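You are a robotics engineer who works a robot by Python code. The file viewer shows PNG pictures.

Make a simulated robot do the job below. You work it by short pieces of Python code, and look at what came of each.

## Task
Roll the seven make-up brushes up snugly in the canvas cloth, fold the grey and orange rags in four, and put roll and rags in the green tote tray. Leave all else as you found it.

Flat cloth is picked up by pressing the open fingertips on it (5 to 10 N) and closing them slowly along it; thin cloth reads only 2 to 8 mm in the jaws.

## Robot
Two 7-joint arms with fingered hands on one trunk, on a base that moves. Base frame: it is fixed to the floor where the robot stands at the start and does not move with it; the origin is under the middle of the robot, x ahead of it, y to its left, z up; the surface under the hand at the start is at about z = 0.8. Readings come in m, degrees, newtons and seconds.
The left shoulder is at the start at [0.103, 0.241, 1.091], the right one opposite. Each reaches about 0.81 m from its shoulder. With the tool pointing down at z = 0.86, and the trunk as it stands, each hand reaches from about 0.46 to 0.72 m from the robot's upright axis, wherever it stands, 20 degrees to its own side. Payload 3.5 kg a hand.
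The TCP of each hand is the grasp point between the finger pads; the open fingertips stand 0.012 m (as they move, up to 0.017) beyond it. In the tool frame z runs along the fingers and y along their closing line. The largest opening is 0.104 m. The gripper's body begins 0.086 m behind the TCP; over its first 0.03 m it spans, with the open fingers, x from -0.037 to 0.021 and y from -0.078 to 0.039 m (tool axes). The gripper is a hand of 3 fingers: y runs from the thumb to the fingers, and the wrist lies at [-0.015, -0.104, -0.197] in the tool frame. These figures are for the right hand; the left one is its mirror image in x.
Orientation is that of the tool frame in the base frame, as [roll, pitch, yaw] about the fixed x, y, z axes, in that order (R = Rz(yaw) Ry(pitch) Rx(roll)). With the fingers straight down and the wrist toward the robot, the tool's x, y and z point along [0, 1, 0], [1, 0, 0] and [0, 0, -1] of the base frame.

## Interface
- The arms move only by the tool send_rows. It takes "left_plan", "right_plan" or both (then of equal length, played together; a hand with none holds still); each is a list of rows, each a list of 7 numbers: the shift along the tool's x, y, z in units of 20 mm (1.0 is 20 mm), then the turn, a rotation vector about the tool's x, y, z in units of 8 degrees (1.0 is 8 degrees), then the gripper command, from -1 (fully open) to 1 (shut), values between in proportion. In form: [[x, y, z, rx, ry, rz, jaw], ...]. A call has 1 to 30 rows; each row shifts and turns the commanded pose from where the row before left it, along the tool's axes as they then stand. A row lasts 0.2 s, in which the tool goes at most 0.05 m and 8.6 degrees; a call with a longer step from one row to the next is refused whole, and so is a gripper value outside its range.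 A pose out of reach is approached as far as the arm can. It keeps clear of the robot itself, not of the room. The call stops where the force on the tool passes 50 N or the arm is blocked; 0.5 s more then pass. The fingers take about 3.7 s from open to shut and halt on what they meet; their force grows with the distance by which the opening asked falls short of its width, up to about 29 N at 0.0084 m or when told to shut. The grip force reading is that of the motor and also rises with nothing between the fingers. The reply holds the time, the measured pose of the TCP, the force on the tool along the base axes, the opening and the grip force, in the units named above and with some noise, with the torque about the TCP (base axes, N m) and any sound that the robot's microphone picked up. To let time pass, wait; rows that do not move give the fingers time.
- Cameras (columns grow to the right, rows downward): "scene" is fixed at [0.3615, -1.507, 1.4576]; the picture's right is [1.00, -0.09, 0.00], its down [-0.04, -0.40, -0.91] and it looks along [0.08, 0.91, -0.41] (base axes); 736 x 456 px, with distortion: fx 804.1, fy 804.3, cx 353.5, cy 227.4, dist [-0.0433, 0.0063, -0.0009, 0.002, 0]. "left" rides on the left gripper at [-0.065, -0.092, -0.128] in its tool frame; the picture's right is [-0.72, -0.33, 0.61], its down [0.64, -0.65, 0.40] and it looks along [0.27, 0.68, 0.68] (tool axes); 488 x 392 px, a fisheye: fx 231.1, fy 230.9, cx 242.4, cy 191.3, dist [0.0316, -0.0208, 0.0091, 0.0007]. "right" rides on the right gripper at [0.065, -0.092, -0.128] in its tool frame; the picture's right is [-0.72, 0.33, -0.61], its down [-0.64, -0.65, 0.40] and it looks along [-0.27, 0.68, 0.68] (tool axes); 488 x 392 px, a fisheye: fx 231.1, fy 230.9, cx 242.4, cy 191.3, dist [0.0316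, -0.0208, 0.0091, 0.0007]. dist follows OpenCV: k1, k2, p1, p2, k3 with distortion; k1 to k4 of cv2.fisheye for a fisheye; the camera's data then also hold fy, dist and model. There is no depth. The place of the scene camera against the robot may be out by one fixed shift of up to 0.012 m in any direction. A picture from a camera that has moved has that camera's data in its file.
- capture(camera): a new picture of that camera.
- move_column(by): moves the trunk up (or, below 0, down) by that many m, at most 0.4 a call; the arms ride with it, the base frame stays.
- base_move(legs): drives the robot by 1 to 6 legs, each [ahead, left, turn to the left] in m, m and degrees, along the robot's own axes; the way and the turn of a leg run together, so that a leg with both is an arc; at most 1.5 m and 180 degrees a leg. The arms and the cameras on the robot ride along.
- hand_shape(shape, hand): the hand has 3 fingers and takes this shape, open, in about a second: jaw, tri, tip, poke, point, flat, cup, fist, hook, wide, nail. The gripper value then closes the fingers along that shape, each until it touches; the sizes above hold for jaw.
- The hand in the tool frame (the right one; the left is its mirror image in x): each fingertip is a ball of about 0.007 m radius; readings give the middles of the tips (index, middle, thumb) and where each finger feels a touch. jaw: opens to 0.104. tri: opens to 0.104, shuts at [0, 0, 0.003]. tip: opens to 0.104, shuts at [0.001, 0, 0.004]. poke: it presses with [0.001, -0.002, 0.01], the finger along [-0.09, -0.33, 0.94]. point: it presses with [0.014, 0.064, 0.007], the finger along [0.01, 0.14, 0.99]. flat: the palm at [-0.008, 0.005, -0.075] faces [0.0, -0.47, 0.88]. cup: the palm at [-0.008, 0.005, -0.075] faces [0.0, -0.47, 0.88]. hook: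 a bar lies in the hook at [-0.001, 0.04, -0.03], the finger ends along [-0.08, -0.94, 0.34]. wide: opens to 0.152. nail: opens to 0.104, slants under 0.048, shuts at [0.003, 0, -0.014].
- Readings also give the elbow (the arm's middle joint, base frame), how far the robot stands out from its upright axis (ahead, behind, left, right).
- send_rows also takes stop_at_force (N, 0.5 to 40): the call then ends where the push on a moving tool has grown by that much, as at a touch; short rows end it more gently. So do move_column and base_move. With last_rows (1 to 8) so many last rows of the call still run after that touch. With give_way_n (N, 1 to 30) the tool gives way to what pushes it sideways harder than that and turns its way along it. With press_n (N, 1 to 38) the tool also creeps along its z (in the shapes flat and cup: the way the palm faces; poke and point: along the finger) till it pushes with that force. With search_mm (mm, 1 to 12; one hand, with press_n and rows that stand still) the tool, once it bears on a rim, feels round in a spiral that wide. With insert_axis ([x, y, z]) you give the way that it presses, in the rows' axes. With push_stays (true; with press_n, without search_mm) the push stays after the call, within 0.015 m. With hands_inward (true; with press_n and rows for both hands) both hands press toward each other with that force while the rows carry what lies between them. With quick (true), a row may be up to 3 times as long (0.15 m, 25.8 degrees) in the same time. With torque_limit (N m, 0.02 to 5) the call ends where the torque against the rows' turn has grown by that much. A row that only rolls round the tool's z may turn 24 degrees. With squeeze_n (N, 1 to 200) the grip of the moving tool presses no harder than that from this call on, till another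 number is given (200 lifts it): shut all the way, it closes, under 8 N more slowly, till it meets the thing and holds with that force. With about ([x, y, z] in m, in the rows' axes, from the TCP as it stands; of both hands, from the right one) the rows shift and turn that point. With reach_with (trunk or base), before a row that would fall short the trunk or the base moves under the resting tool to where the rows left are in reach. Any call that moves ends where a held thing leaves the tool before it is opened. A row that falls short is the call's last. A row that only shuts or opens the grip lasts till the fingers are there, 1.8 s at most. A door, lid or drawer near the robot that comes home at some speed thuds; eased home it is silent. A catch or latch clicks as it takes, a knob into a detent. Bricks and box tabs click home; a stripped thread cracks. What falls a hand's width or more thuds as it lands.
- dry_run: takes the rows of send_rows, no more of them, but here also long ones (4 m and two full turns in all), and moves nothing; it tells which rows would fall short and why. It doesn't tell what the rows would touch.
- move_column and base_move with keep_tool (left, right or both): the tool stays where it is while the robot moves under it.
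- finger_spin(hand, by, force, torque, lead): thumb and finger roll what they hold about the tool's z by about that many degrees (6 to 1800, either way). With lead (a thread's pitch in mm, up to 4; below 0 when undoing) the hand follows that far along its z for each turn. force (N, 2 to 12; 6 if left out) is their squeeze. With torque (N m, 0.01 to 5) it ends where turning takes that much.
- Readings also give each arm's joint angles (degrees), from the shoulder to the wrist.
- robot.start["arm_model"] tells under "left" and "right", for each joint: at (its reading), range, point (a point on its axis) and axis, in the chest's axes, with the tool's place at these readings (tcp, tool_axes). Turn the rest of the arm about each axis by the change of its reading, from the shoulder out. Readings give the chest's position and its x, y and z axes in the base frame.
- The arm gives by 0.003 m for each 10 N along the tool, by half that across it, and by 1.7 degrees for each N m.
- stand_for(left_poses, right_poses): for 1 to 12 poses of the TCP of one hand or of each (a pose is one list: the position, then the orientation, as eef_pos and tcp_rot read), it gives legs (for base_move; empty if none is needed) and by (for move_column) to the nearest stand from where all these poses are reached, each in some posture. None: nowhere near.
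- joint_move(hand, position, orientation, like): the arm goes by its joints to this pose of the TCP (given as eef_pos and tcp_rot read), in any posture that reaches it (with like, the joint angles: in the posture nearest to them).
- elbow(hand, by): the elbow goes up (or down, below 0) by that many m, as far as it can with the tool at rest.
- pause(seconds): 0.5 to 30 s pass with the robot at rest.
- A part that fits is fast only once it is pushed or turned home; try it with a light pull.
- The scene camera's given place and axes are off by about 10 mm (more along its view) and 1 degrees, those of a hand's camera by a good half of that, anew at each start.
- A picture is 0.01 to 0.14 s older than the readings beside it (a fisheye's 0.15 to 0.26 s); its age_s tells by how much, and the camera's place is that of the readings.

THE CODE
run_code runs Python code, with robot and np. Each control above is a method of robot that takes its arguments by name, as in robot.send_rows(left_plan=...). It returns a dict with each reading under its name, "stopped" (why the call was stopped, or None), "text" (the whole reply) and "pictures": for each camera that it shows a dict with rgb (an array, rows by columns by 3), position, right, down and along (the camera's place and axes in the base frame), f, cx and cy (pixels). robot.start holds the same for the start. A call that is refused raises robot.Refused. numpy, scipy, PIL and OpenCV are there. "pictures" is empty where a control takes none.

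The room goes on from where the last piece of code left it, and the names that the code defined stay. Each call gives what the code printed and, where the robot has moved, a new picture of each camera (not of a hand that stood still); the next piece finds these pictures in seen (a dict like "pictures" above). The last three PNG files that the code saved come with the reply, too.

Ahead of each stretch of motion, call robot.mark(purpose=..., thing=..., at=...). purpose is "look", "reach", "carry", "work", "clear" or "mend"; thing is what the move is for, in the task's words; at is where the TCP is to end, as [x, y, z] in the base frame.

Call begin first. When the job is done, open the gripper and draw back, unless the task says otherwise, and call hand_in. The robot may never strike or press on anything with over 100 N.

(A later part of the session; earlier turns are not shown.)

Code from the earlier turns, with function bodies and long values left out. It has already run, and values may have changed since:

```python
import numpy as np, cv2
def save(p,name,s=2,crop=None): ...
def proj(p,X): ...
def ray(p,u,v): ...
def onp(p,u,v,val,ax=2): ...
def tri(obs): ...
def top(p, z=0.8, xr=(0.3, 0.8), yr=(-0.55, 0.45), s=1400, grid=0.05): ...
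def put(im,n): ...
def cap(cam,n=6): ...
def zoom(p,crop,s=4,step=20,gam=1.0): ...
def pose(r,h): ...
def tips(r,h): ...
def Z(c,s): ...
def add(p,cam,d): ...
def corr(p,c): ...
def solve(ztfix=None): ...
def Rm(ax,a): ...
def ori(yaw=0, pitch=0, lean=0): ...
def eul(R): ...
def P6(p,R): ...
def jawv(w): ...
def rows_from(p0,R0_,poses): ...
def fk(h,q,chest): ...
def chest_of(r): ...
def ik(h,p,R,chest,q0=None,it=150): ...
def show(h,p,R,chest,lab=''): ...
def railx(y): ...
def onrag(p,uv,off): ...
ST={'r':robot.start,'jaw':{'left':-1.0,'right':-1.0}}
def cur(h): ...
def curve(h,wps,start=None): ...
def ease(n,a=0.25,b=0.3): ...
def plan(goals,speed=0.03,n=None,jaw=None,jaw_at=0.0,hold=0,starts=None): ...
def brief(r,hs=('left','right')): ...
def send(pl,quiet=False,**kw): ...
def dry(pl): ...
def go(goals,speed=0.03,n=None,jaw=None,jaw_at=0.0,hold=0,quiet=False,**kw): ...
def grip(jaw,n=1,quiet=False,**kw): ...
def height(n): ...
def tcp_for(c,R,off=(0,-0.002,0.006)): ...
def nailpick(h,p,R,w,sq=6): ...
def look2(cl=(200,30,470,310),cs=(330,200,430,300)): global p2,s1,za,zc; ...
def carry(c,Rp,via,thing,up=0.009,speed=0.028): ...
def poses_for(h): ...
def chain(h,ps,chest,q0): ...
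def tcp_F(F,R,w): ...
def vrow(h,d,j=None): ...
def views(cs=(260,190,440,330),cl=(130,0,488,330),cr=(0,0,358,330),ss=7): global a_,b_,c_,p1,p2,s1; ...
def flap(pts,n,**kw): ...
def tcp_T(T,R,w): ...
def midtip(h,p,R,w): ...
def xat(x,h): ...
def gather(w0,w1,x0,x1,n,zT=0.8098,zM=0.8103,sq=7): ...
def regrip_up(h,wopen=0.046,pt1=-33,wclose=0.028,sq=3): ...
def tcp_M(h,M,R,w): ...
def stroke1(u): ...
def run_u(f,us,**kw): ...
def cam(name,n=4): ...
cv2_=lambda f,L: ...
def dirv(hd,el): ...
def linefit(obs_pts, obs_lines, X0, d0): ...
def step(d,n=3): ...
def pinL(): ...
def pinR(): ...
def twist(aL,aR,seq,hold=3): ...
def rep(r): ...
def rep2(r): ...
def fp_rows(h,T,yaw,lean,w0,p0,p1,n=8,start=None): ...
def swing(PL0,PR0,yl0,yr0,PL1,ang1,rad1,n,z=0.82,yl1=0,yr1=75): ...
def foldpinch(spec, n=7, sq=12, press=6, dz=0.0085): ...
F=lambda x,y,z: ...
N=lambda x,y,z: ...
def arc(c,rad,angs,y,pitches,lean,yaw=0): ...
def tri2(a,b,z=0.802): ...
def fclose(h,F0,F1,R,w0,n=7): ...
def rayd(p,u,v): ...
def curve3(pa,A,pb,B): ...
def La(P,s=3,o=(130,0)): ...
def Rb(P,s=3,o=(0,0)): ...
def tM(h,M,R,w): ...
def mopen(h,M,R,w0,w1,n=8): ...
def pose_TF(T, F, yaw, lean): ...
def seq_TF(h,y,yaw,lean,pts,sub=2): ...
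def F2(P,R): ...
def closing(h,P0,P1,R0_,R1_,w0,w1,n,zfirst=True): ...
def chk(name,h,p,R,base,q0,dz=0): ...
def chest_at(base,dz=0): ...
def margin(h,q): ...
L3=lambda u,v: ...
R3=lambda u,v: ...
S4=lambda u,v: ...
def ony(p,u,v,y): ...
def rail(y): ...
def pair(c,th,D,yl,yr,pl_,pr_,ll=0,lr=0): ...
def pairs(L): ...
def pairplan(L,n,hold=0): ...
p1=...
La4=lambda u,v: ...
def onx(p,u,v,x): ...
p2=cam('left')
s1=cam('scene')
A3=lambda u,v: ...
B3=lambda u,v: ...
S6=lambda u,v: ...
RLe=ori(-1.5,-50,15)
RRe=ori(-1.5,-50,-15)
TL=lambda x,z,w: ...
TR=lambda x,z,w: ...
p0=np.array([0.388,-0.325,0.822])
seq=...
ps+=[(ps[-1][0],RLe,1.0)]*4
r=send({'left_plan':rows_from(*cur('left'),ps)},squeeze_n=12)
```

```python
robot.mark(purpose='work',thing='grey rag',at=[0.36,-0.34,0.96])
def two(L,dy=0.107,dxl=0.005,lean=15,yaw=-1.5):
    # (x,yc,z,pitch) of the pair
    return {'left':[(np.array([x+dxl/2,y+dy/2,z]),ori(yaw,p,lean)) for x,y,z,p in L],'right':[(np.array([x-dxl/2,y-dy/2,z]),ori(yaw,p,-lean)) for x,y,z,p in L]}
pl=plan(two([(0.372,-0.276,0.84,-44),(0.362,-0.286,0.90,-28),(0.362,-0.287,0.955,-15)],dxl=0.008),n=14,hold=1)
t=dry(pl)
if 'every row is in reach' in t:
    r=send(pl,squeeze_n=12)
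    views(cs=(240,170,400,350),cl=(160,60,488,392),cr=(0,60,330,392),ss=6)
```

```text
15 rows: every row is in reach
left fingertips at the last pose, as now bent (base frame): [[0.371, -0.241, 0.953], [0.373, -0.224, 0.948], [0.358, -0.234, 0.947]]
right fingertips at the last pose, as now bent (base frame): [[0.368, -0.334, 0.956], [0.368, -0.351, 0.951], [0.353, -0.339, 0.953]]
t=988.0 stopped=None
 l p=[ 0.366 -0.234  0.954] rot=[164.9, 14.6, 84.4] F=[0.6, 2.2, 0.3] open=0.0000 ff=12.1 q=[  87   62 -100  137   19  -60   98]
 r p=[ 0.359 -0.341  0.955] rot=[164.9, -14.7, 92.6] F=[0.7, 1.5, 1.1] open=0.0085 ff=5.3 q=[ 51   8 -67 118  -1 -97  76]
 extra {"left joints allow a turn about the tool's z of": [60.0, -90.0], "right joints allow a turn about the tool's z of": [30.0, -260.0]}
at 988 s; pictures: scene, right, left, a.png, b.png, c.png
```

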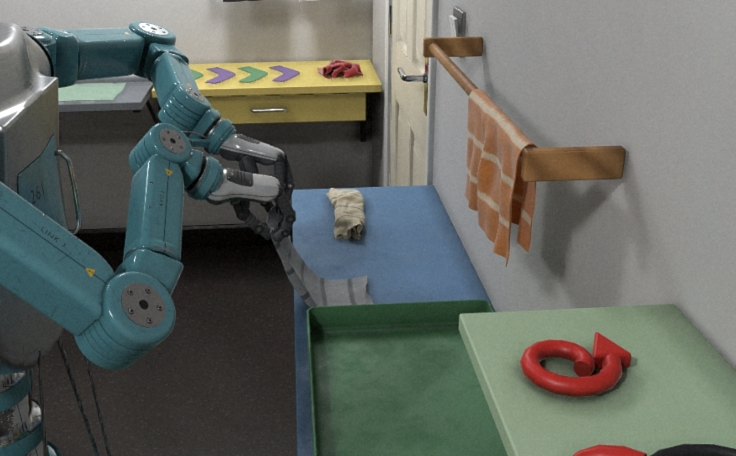

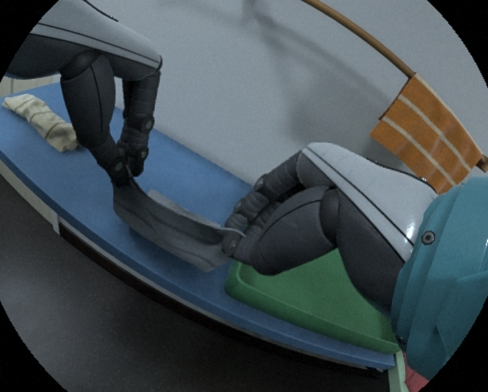

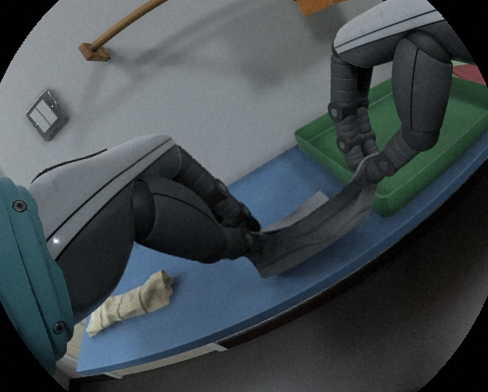

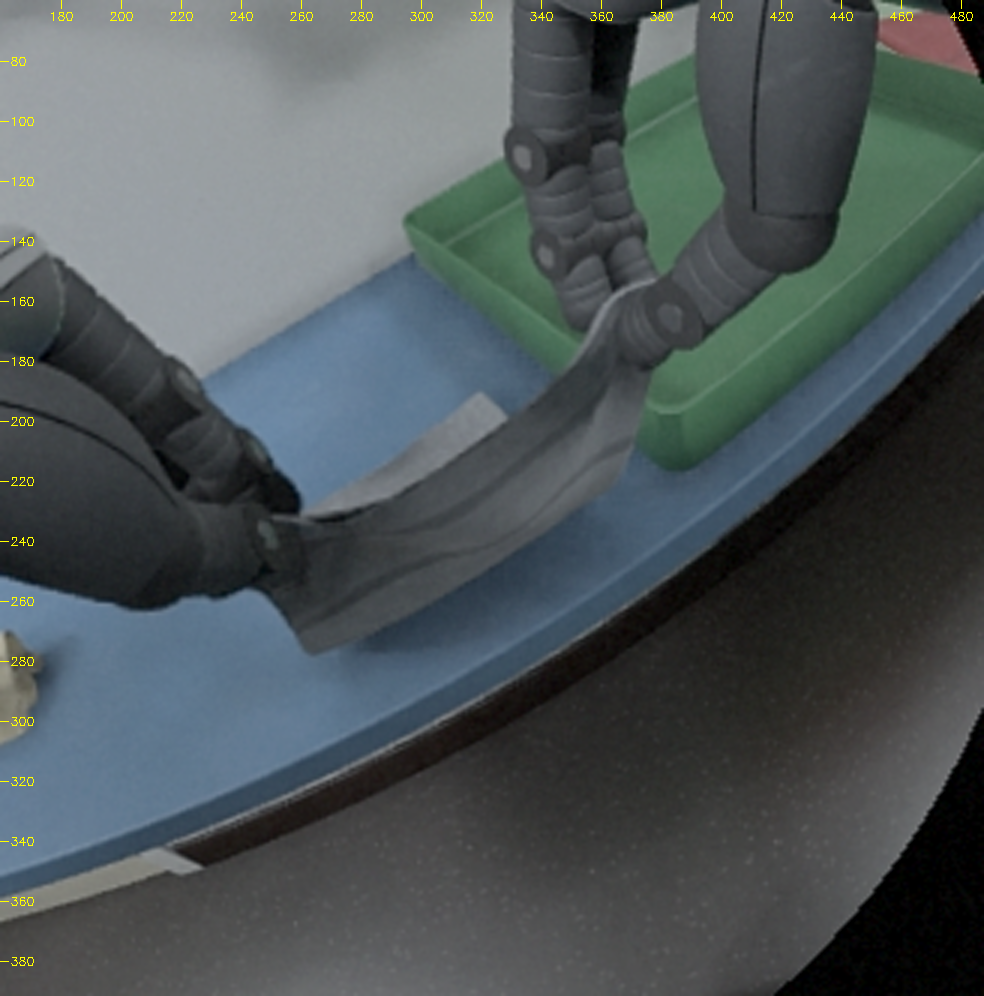

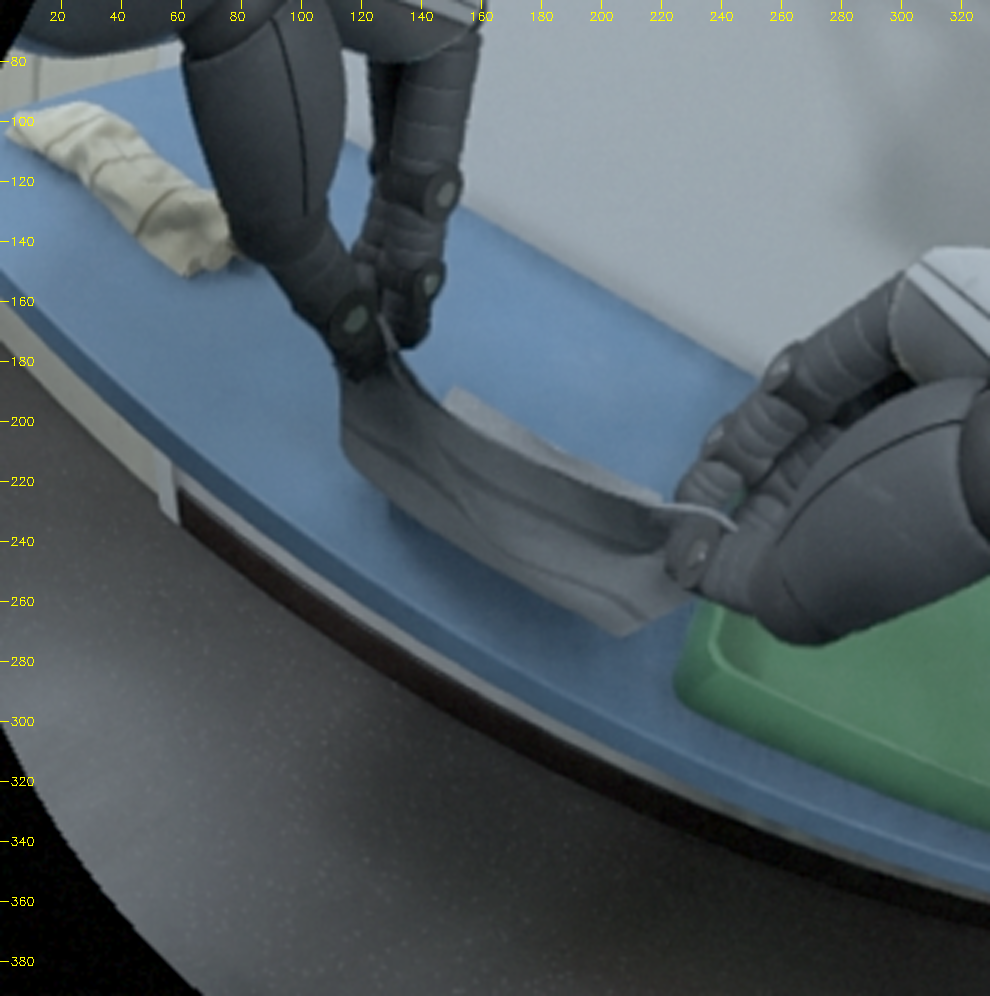

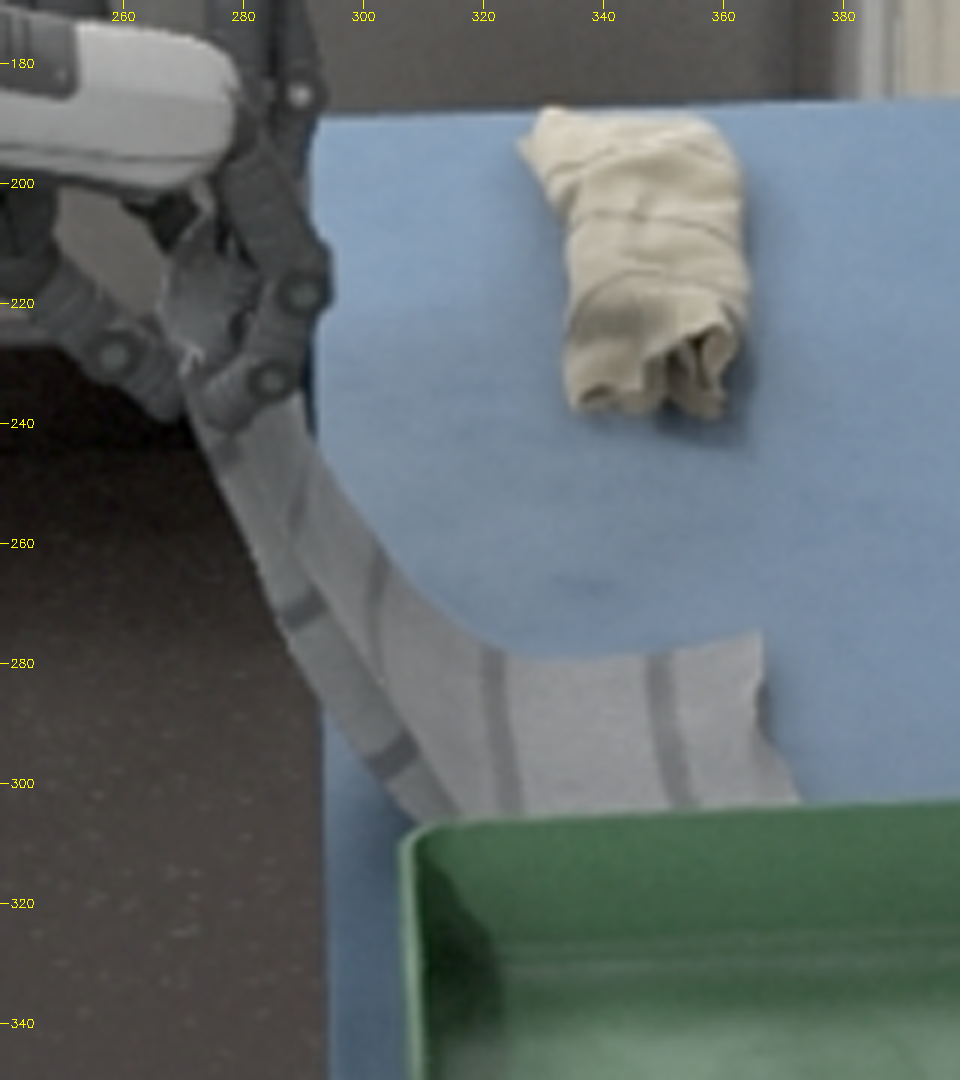

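```python
print(tri([(p1,152,189),(s1,366.3,274.5)]), onp(p2,320,190.5,0.804))
pl=plan(two([(0.355,-0.287,0.976,-13)],dxl=0.008),n=5,hold=1)
r=send(pl)
views(cs=(240,170,400,350),cl=(160,60,488,392),cr=(0,60,330,392),ss=6)
```

```text
(array([ 0.522, -0.213,  0.808]), [array([ 0.1, -0.5]), array([-0.3,  0.4])]) [ 0.531 -0.35   0.804]
t=989.5 stopped=None
 l p=[ 0.359 -0.233  0.977] rot=[166.4, 14.6, 84.9] F=[0.9, 2.0, 0.1] open=0.0000 ff=12.0 q=[  92   63 -100  139   26  -62   96]
 r p=[ 0.351 -0.34   0.976] rot=[166.3, -14.4, 91.8] F=[1.2, 0.6, 1.6] open=0.0085 ff=5.2 q=[  52    6  -65  120    1 -103   75]
 extra {"left joints allow a turn about the tool's z of": [40.0, -90.0], "right joints allow a turn about the tool's z of": [20.0, -260.0]}
at 990 s; pictures: scene, right, left, a.png, b.png, c.png
```

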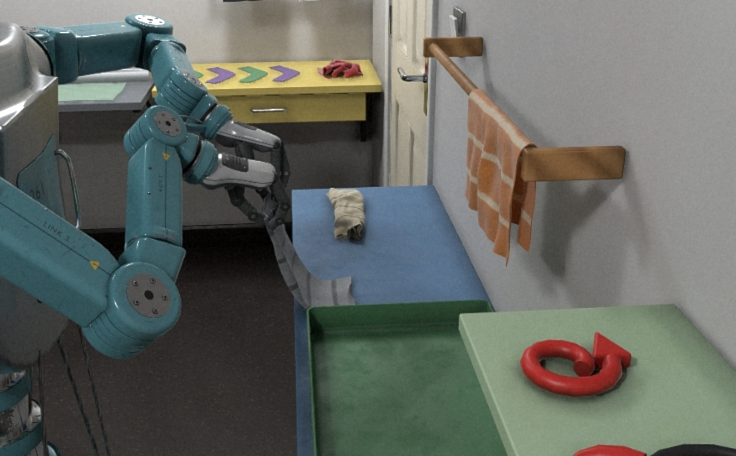

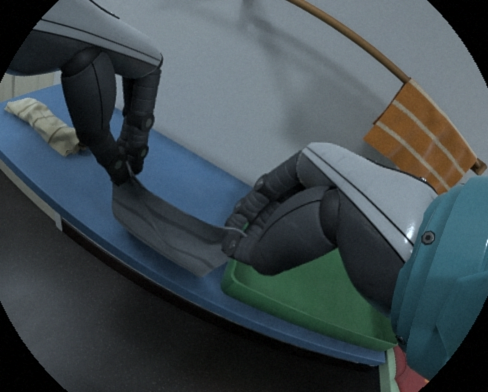

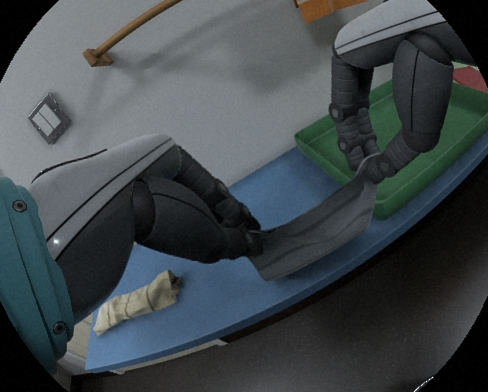

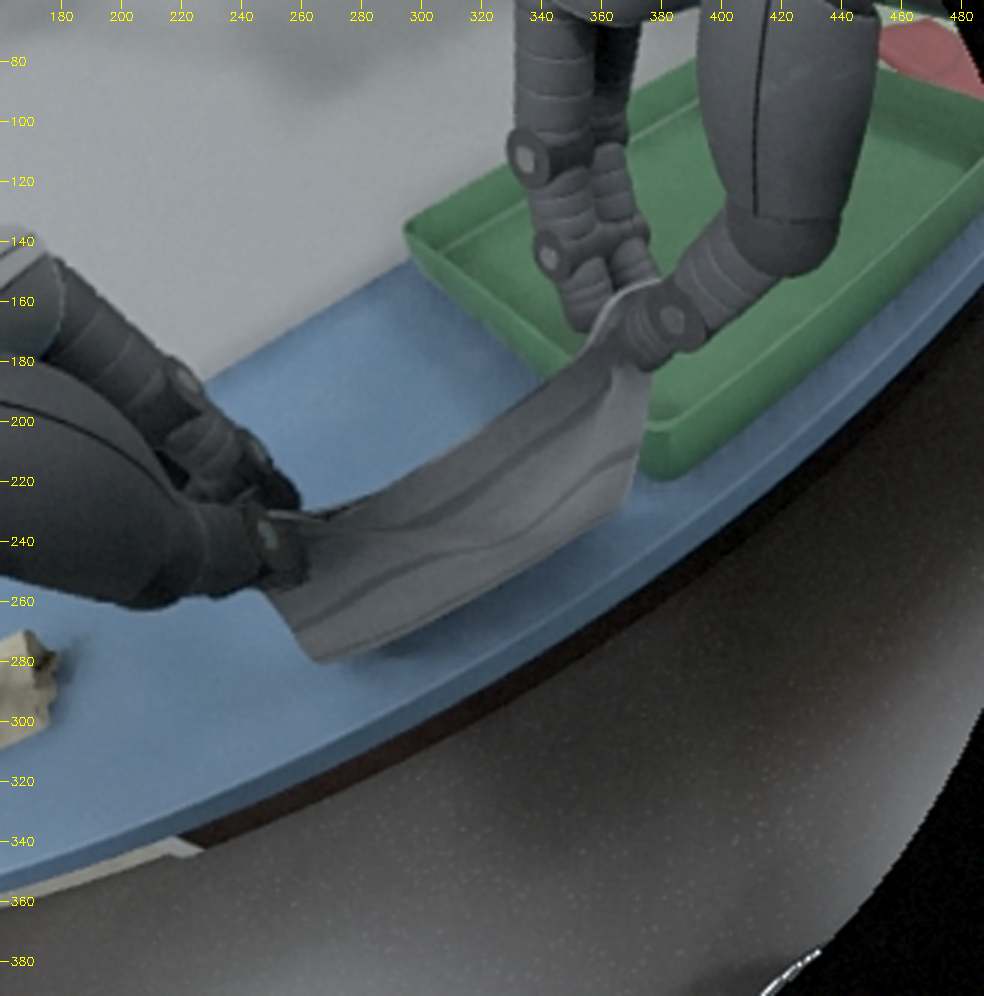

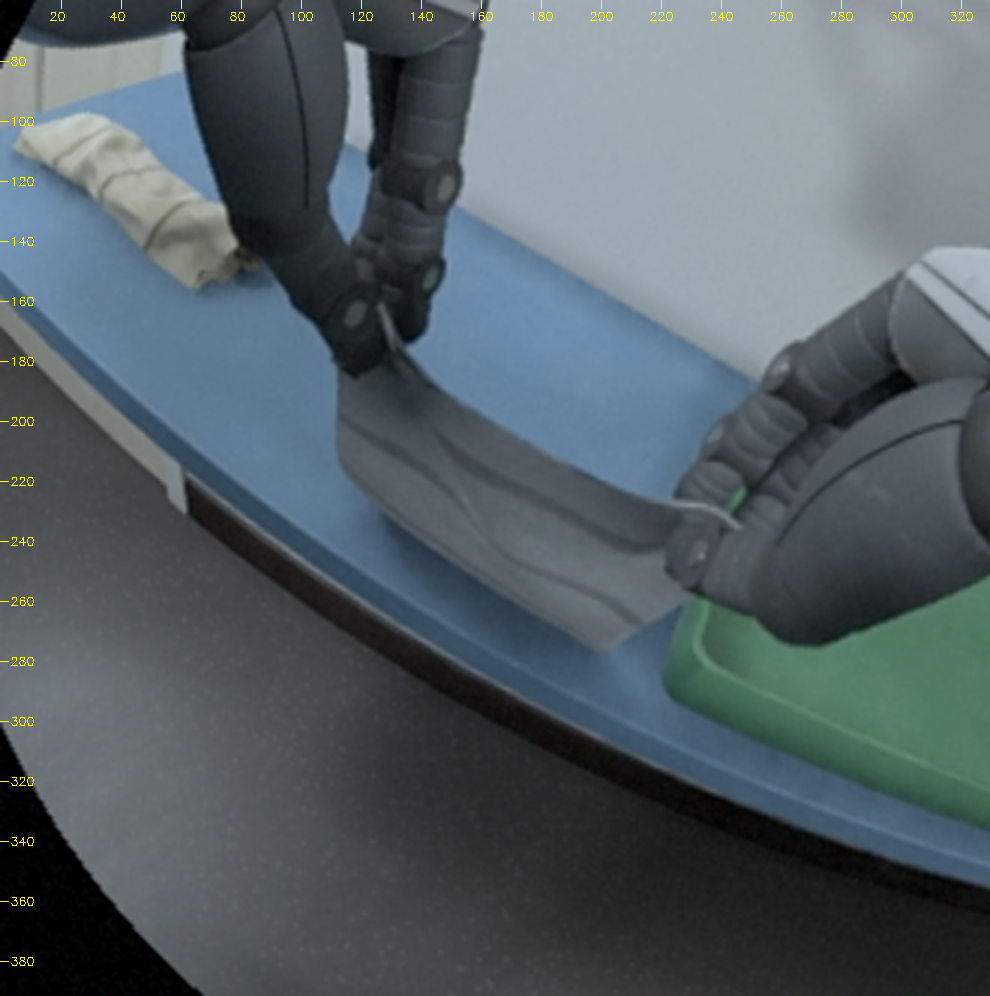

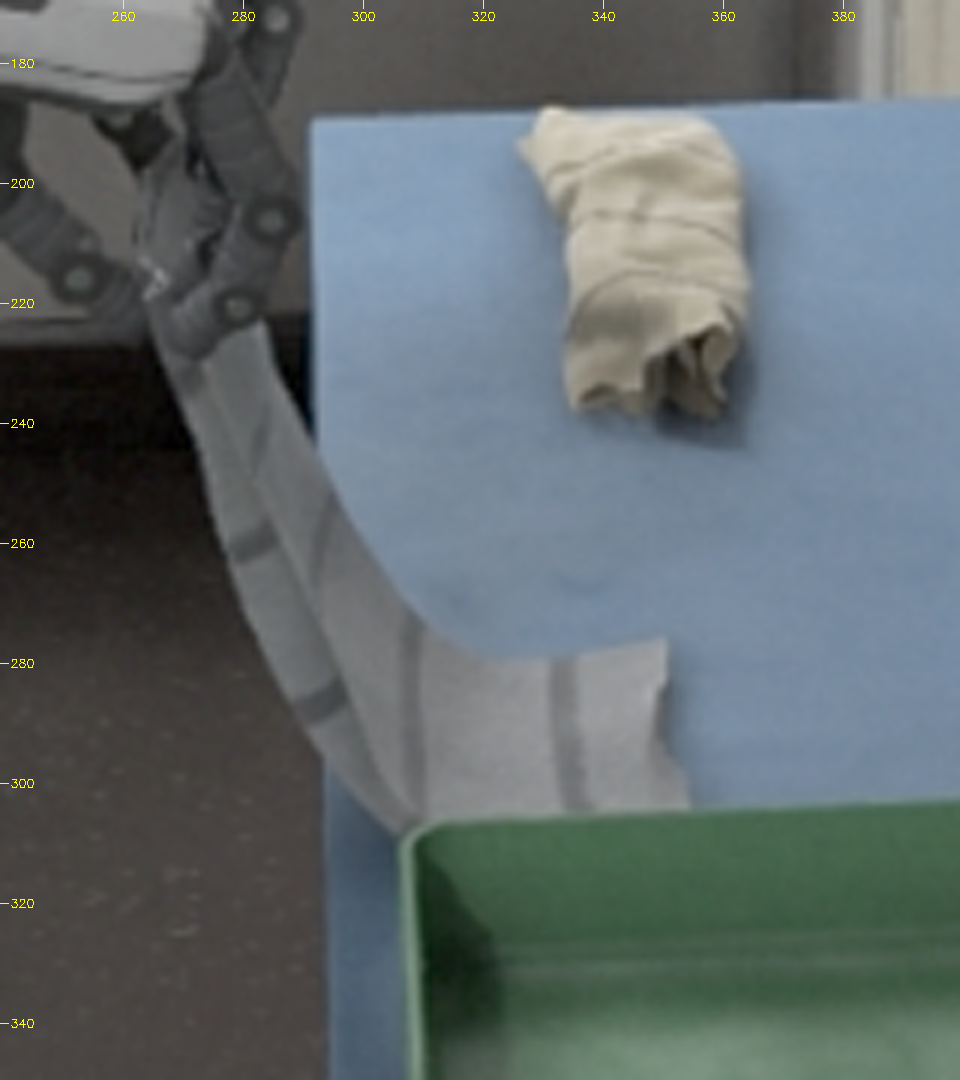

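```python
robot.mark(purpose='work',thing='grey rag',at=[0.48,-0.338,0.823])
pl=plan(two([(0.372,-0.286,0.937,-10),(0.42,-0.285,0.888,0),(0.462,-0.284,0.847,9),(0.480,-0.284,0.824,12)],dxl=-0.003),n=15,hold=1)
t=dry(pl)
if 'every row is in reach' in t:
    r=send(pl)
    views(cs=(260,220,400,340),cl=(160,60,488,392),cr=(0,60,330,392),ss=8)
```

```text
16 rows: every row is in reach
left fingertips at the last pose, as now bent (base frame): [[0.482, -0.237, 0.819], [0.479, -0.221, 0.816], [0.47, -0.231, 0.821]]
right fingertips at the last pose, as now bent (base frame): [[0.49, -0.332, 0.821], [0.488, -0.348, 0.816], [0.476, -0.337, 0.824]]
t=992.9 stopped=None
 l p=[ 0.478 -0.231  0.823] rot=[-167.6, 14.7, 91.7] F=[0.0, 0.3, -1.0] open=0.0000 ff=11.7 q=[  88   36 -108   81   72  -39   60]
 r p=[ 0.481 -0.338  0.824] rot=[-167.8, -14.7, 85.6] F=[0.7, 0.7, 0.7] open=0.0048 ff=4.7 q=[ 62  -2 -61  59  32 -67  60]
 extra {"left joints allow a turn about the tool's z of": [20.0, -90.0], "right joints allow a turn about the tool's z of": [40.0, -60.0]}
at 993 s; pictures: scene, right, left, a.png, b.png, c.png
```

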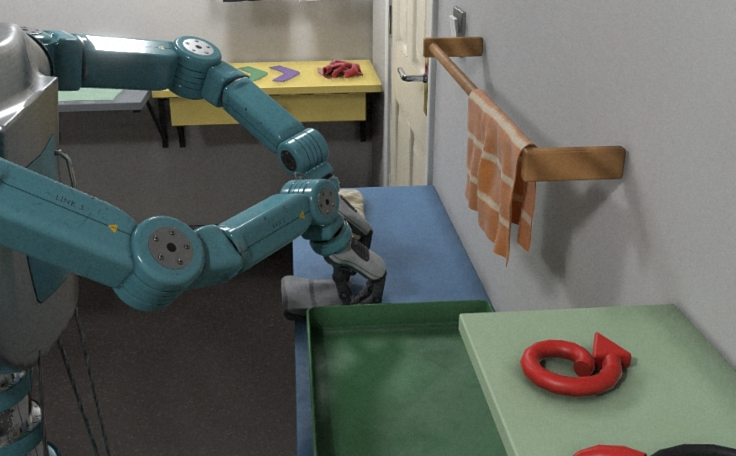

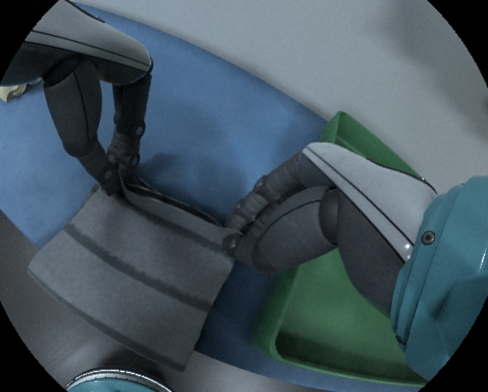

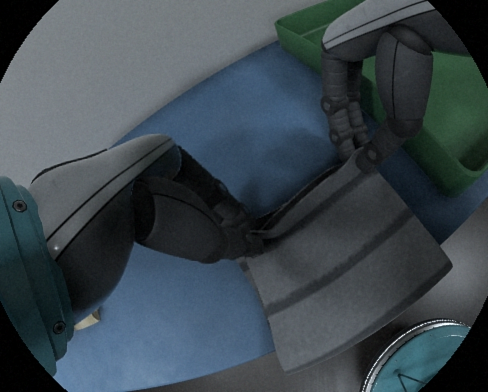

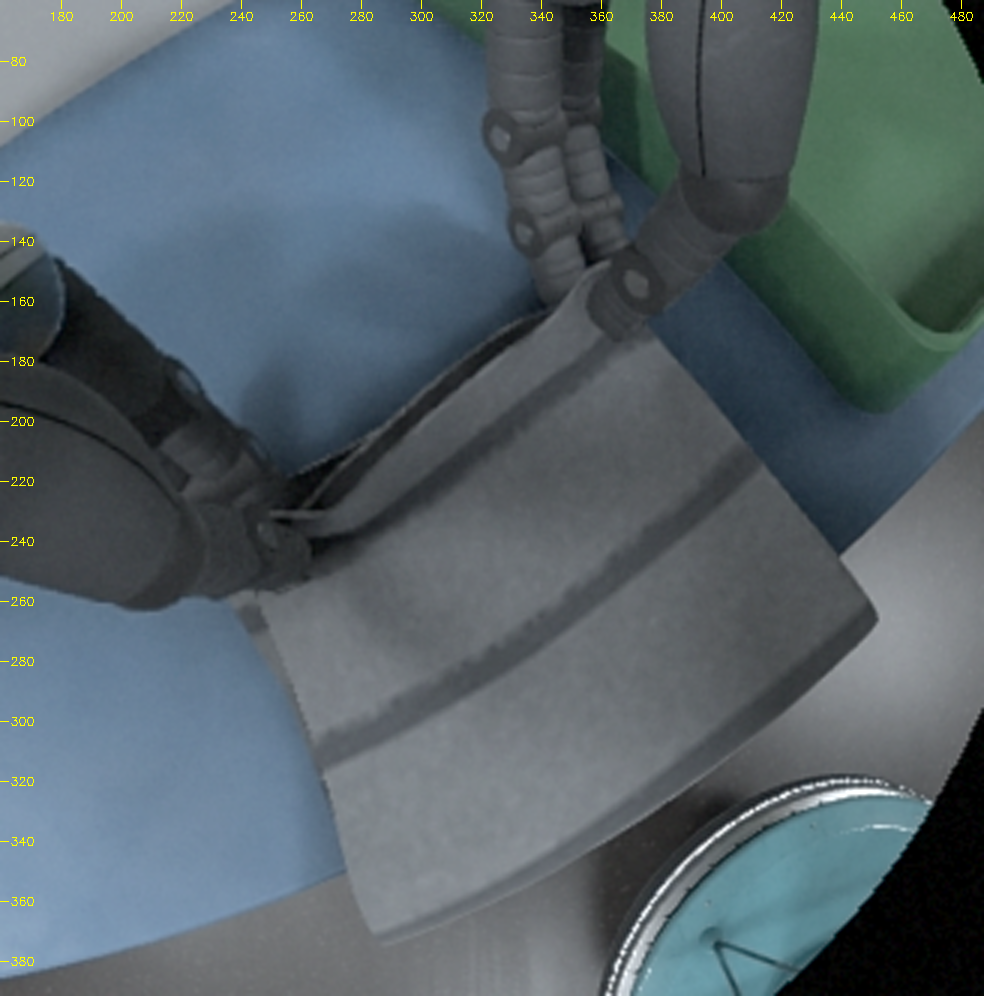

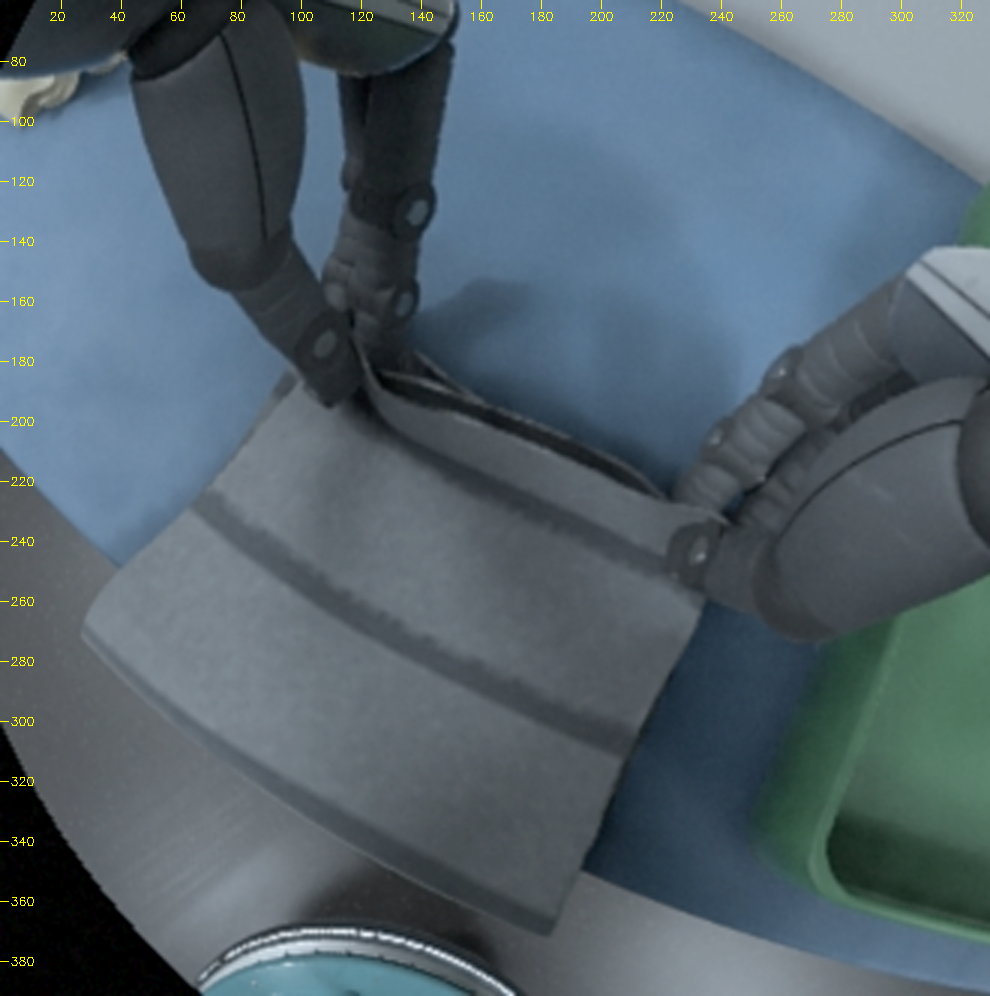

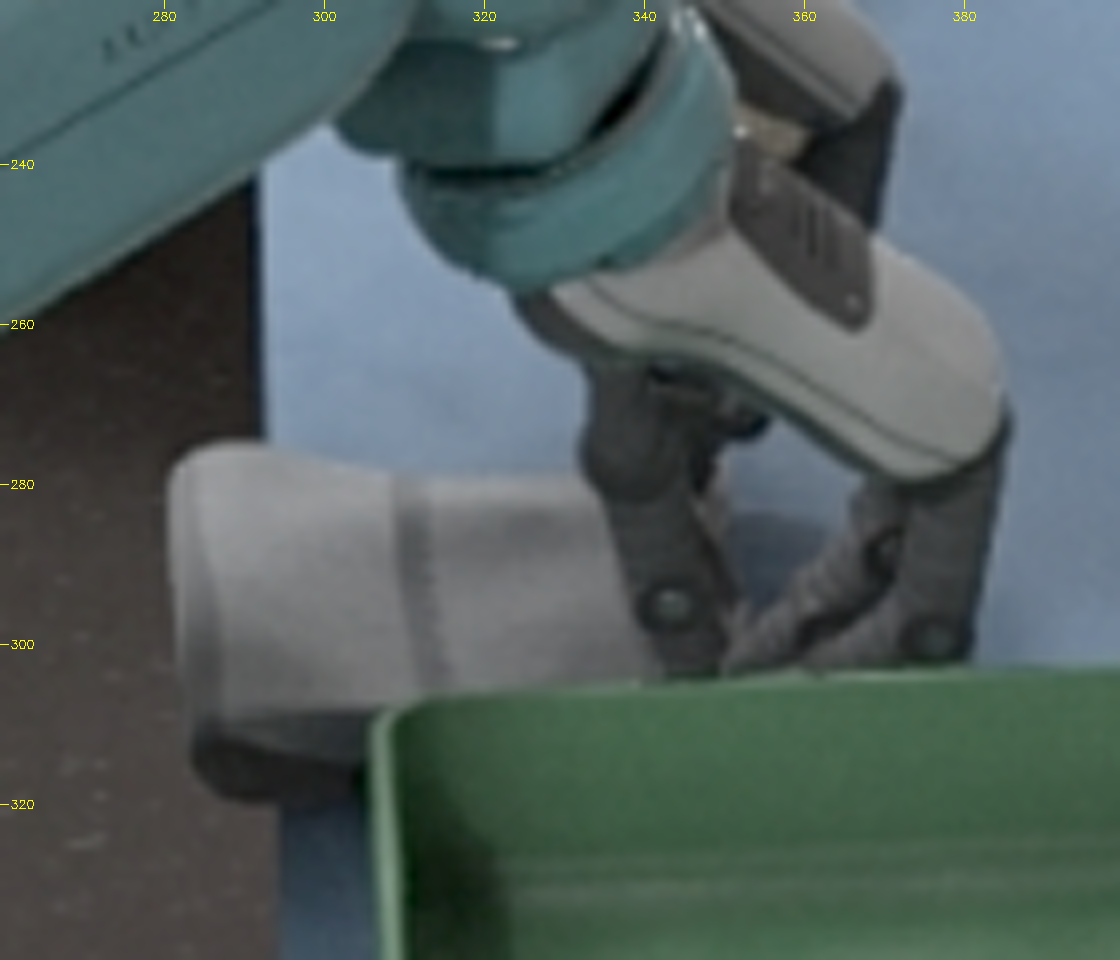

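```python
robot.mark(purpose='clear',thing='grey rag',at=[0.49,-0.34,0.88])
pl=plan(two([(0.486,-0.284,0.827,12)],dxl=-0.003),n=4,jaw={'left':jawv(0.03),'right':jawv(0.03)})
r=send(pl,quiet=True)
robot.mark(purpose='reach',thing='orange rag',at=[0.63,-0.717,1.205])
W=two([(0.488,-0.284,0.87,10)],dxl=-0.003)
W['left']+=[(np.array([0.47,-0.27,0.98]),ori(0,-8,8)),(np.array([0.455,-0.36,1.15]),ori(0,-32,2)),(np.array([0.462,-0.41,1.255]),ori(-1.4,-45,0))]
W['right']+=[(np.array([0.47,-0.43,0.98]),ori(0,-8,-8)),(np.array([0.455,-0.56,1.15]),ori(0,-32,-2)),(np.array([0.457,-0.619,1.255]),ori(-1.4,-45,0))]
pl=plan(W,speed=0.04,jaw={'left':jawv(0.04),'right':jawv(0.04)},jaw_at=0.2)
t=dry(pl)
if 'every row is in reach' in t:
    r=send(pl,quiet=True)
    if not r['stopped']:
        r=robot.base_move(legs=[[0.10,-0.10,-0.5]]);ST['r']={**ST['r'],**r};brief(ST['r']);print(r['robot x, y, heading'])
p2=cam('left');p1=cam('right');s1=cam('scene')
put(zoom(p2,(0,0,488,392),3,gam=0.7),'a.png');put(zoom(p1,(0,0,488,392),3,gam=0.7),'b.png');put(zoom(s1,(260,60,560,340),4,gam=0.8),'c.png')
```

```text
17 rows: every row is in reach
left fingertips at the last pose, as now bent (base frame): [[0.481, -0.417, 1.267], [0.481, -0.4, 1.267], [0.449, -0.411, 1.236]]
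right fingertips at the last pose, as now bent (base frame): [[0.475, -0.613, 1.268], [0.475, -0.63, 1.268], [0.443, -0.619, 1.237]]
t=999.9 stopped=None
 l p=[ 0.563 -0.518  1.255] rot=[135.0, -0.1, 88.2] F=[1.4, 2.6, 1.8] open=0.0381 ff=0.0 q=[126  14 -95 109  35 -90  96]
 r p=[ 0.555 -0.726  1.256] rot=[134.8, 0.0, 88.5] F=[1.1, -0.4, 3.1] open=0.0403 ff=0.1 q=[ 88  52 -51 130  28 -85  61]
 extra {"left joints allow a turn about the tool's z of": [70.0, -100.0], "right joints allow a turn about the tool's z of": [100.0, -230.0]}
[0.0022, -0.4989, -0.4]
at 1000 s; pictures: scene, right, left, a.png, b.png, c.png
```

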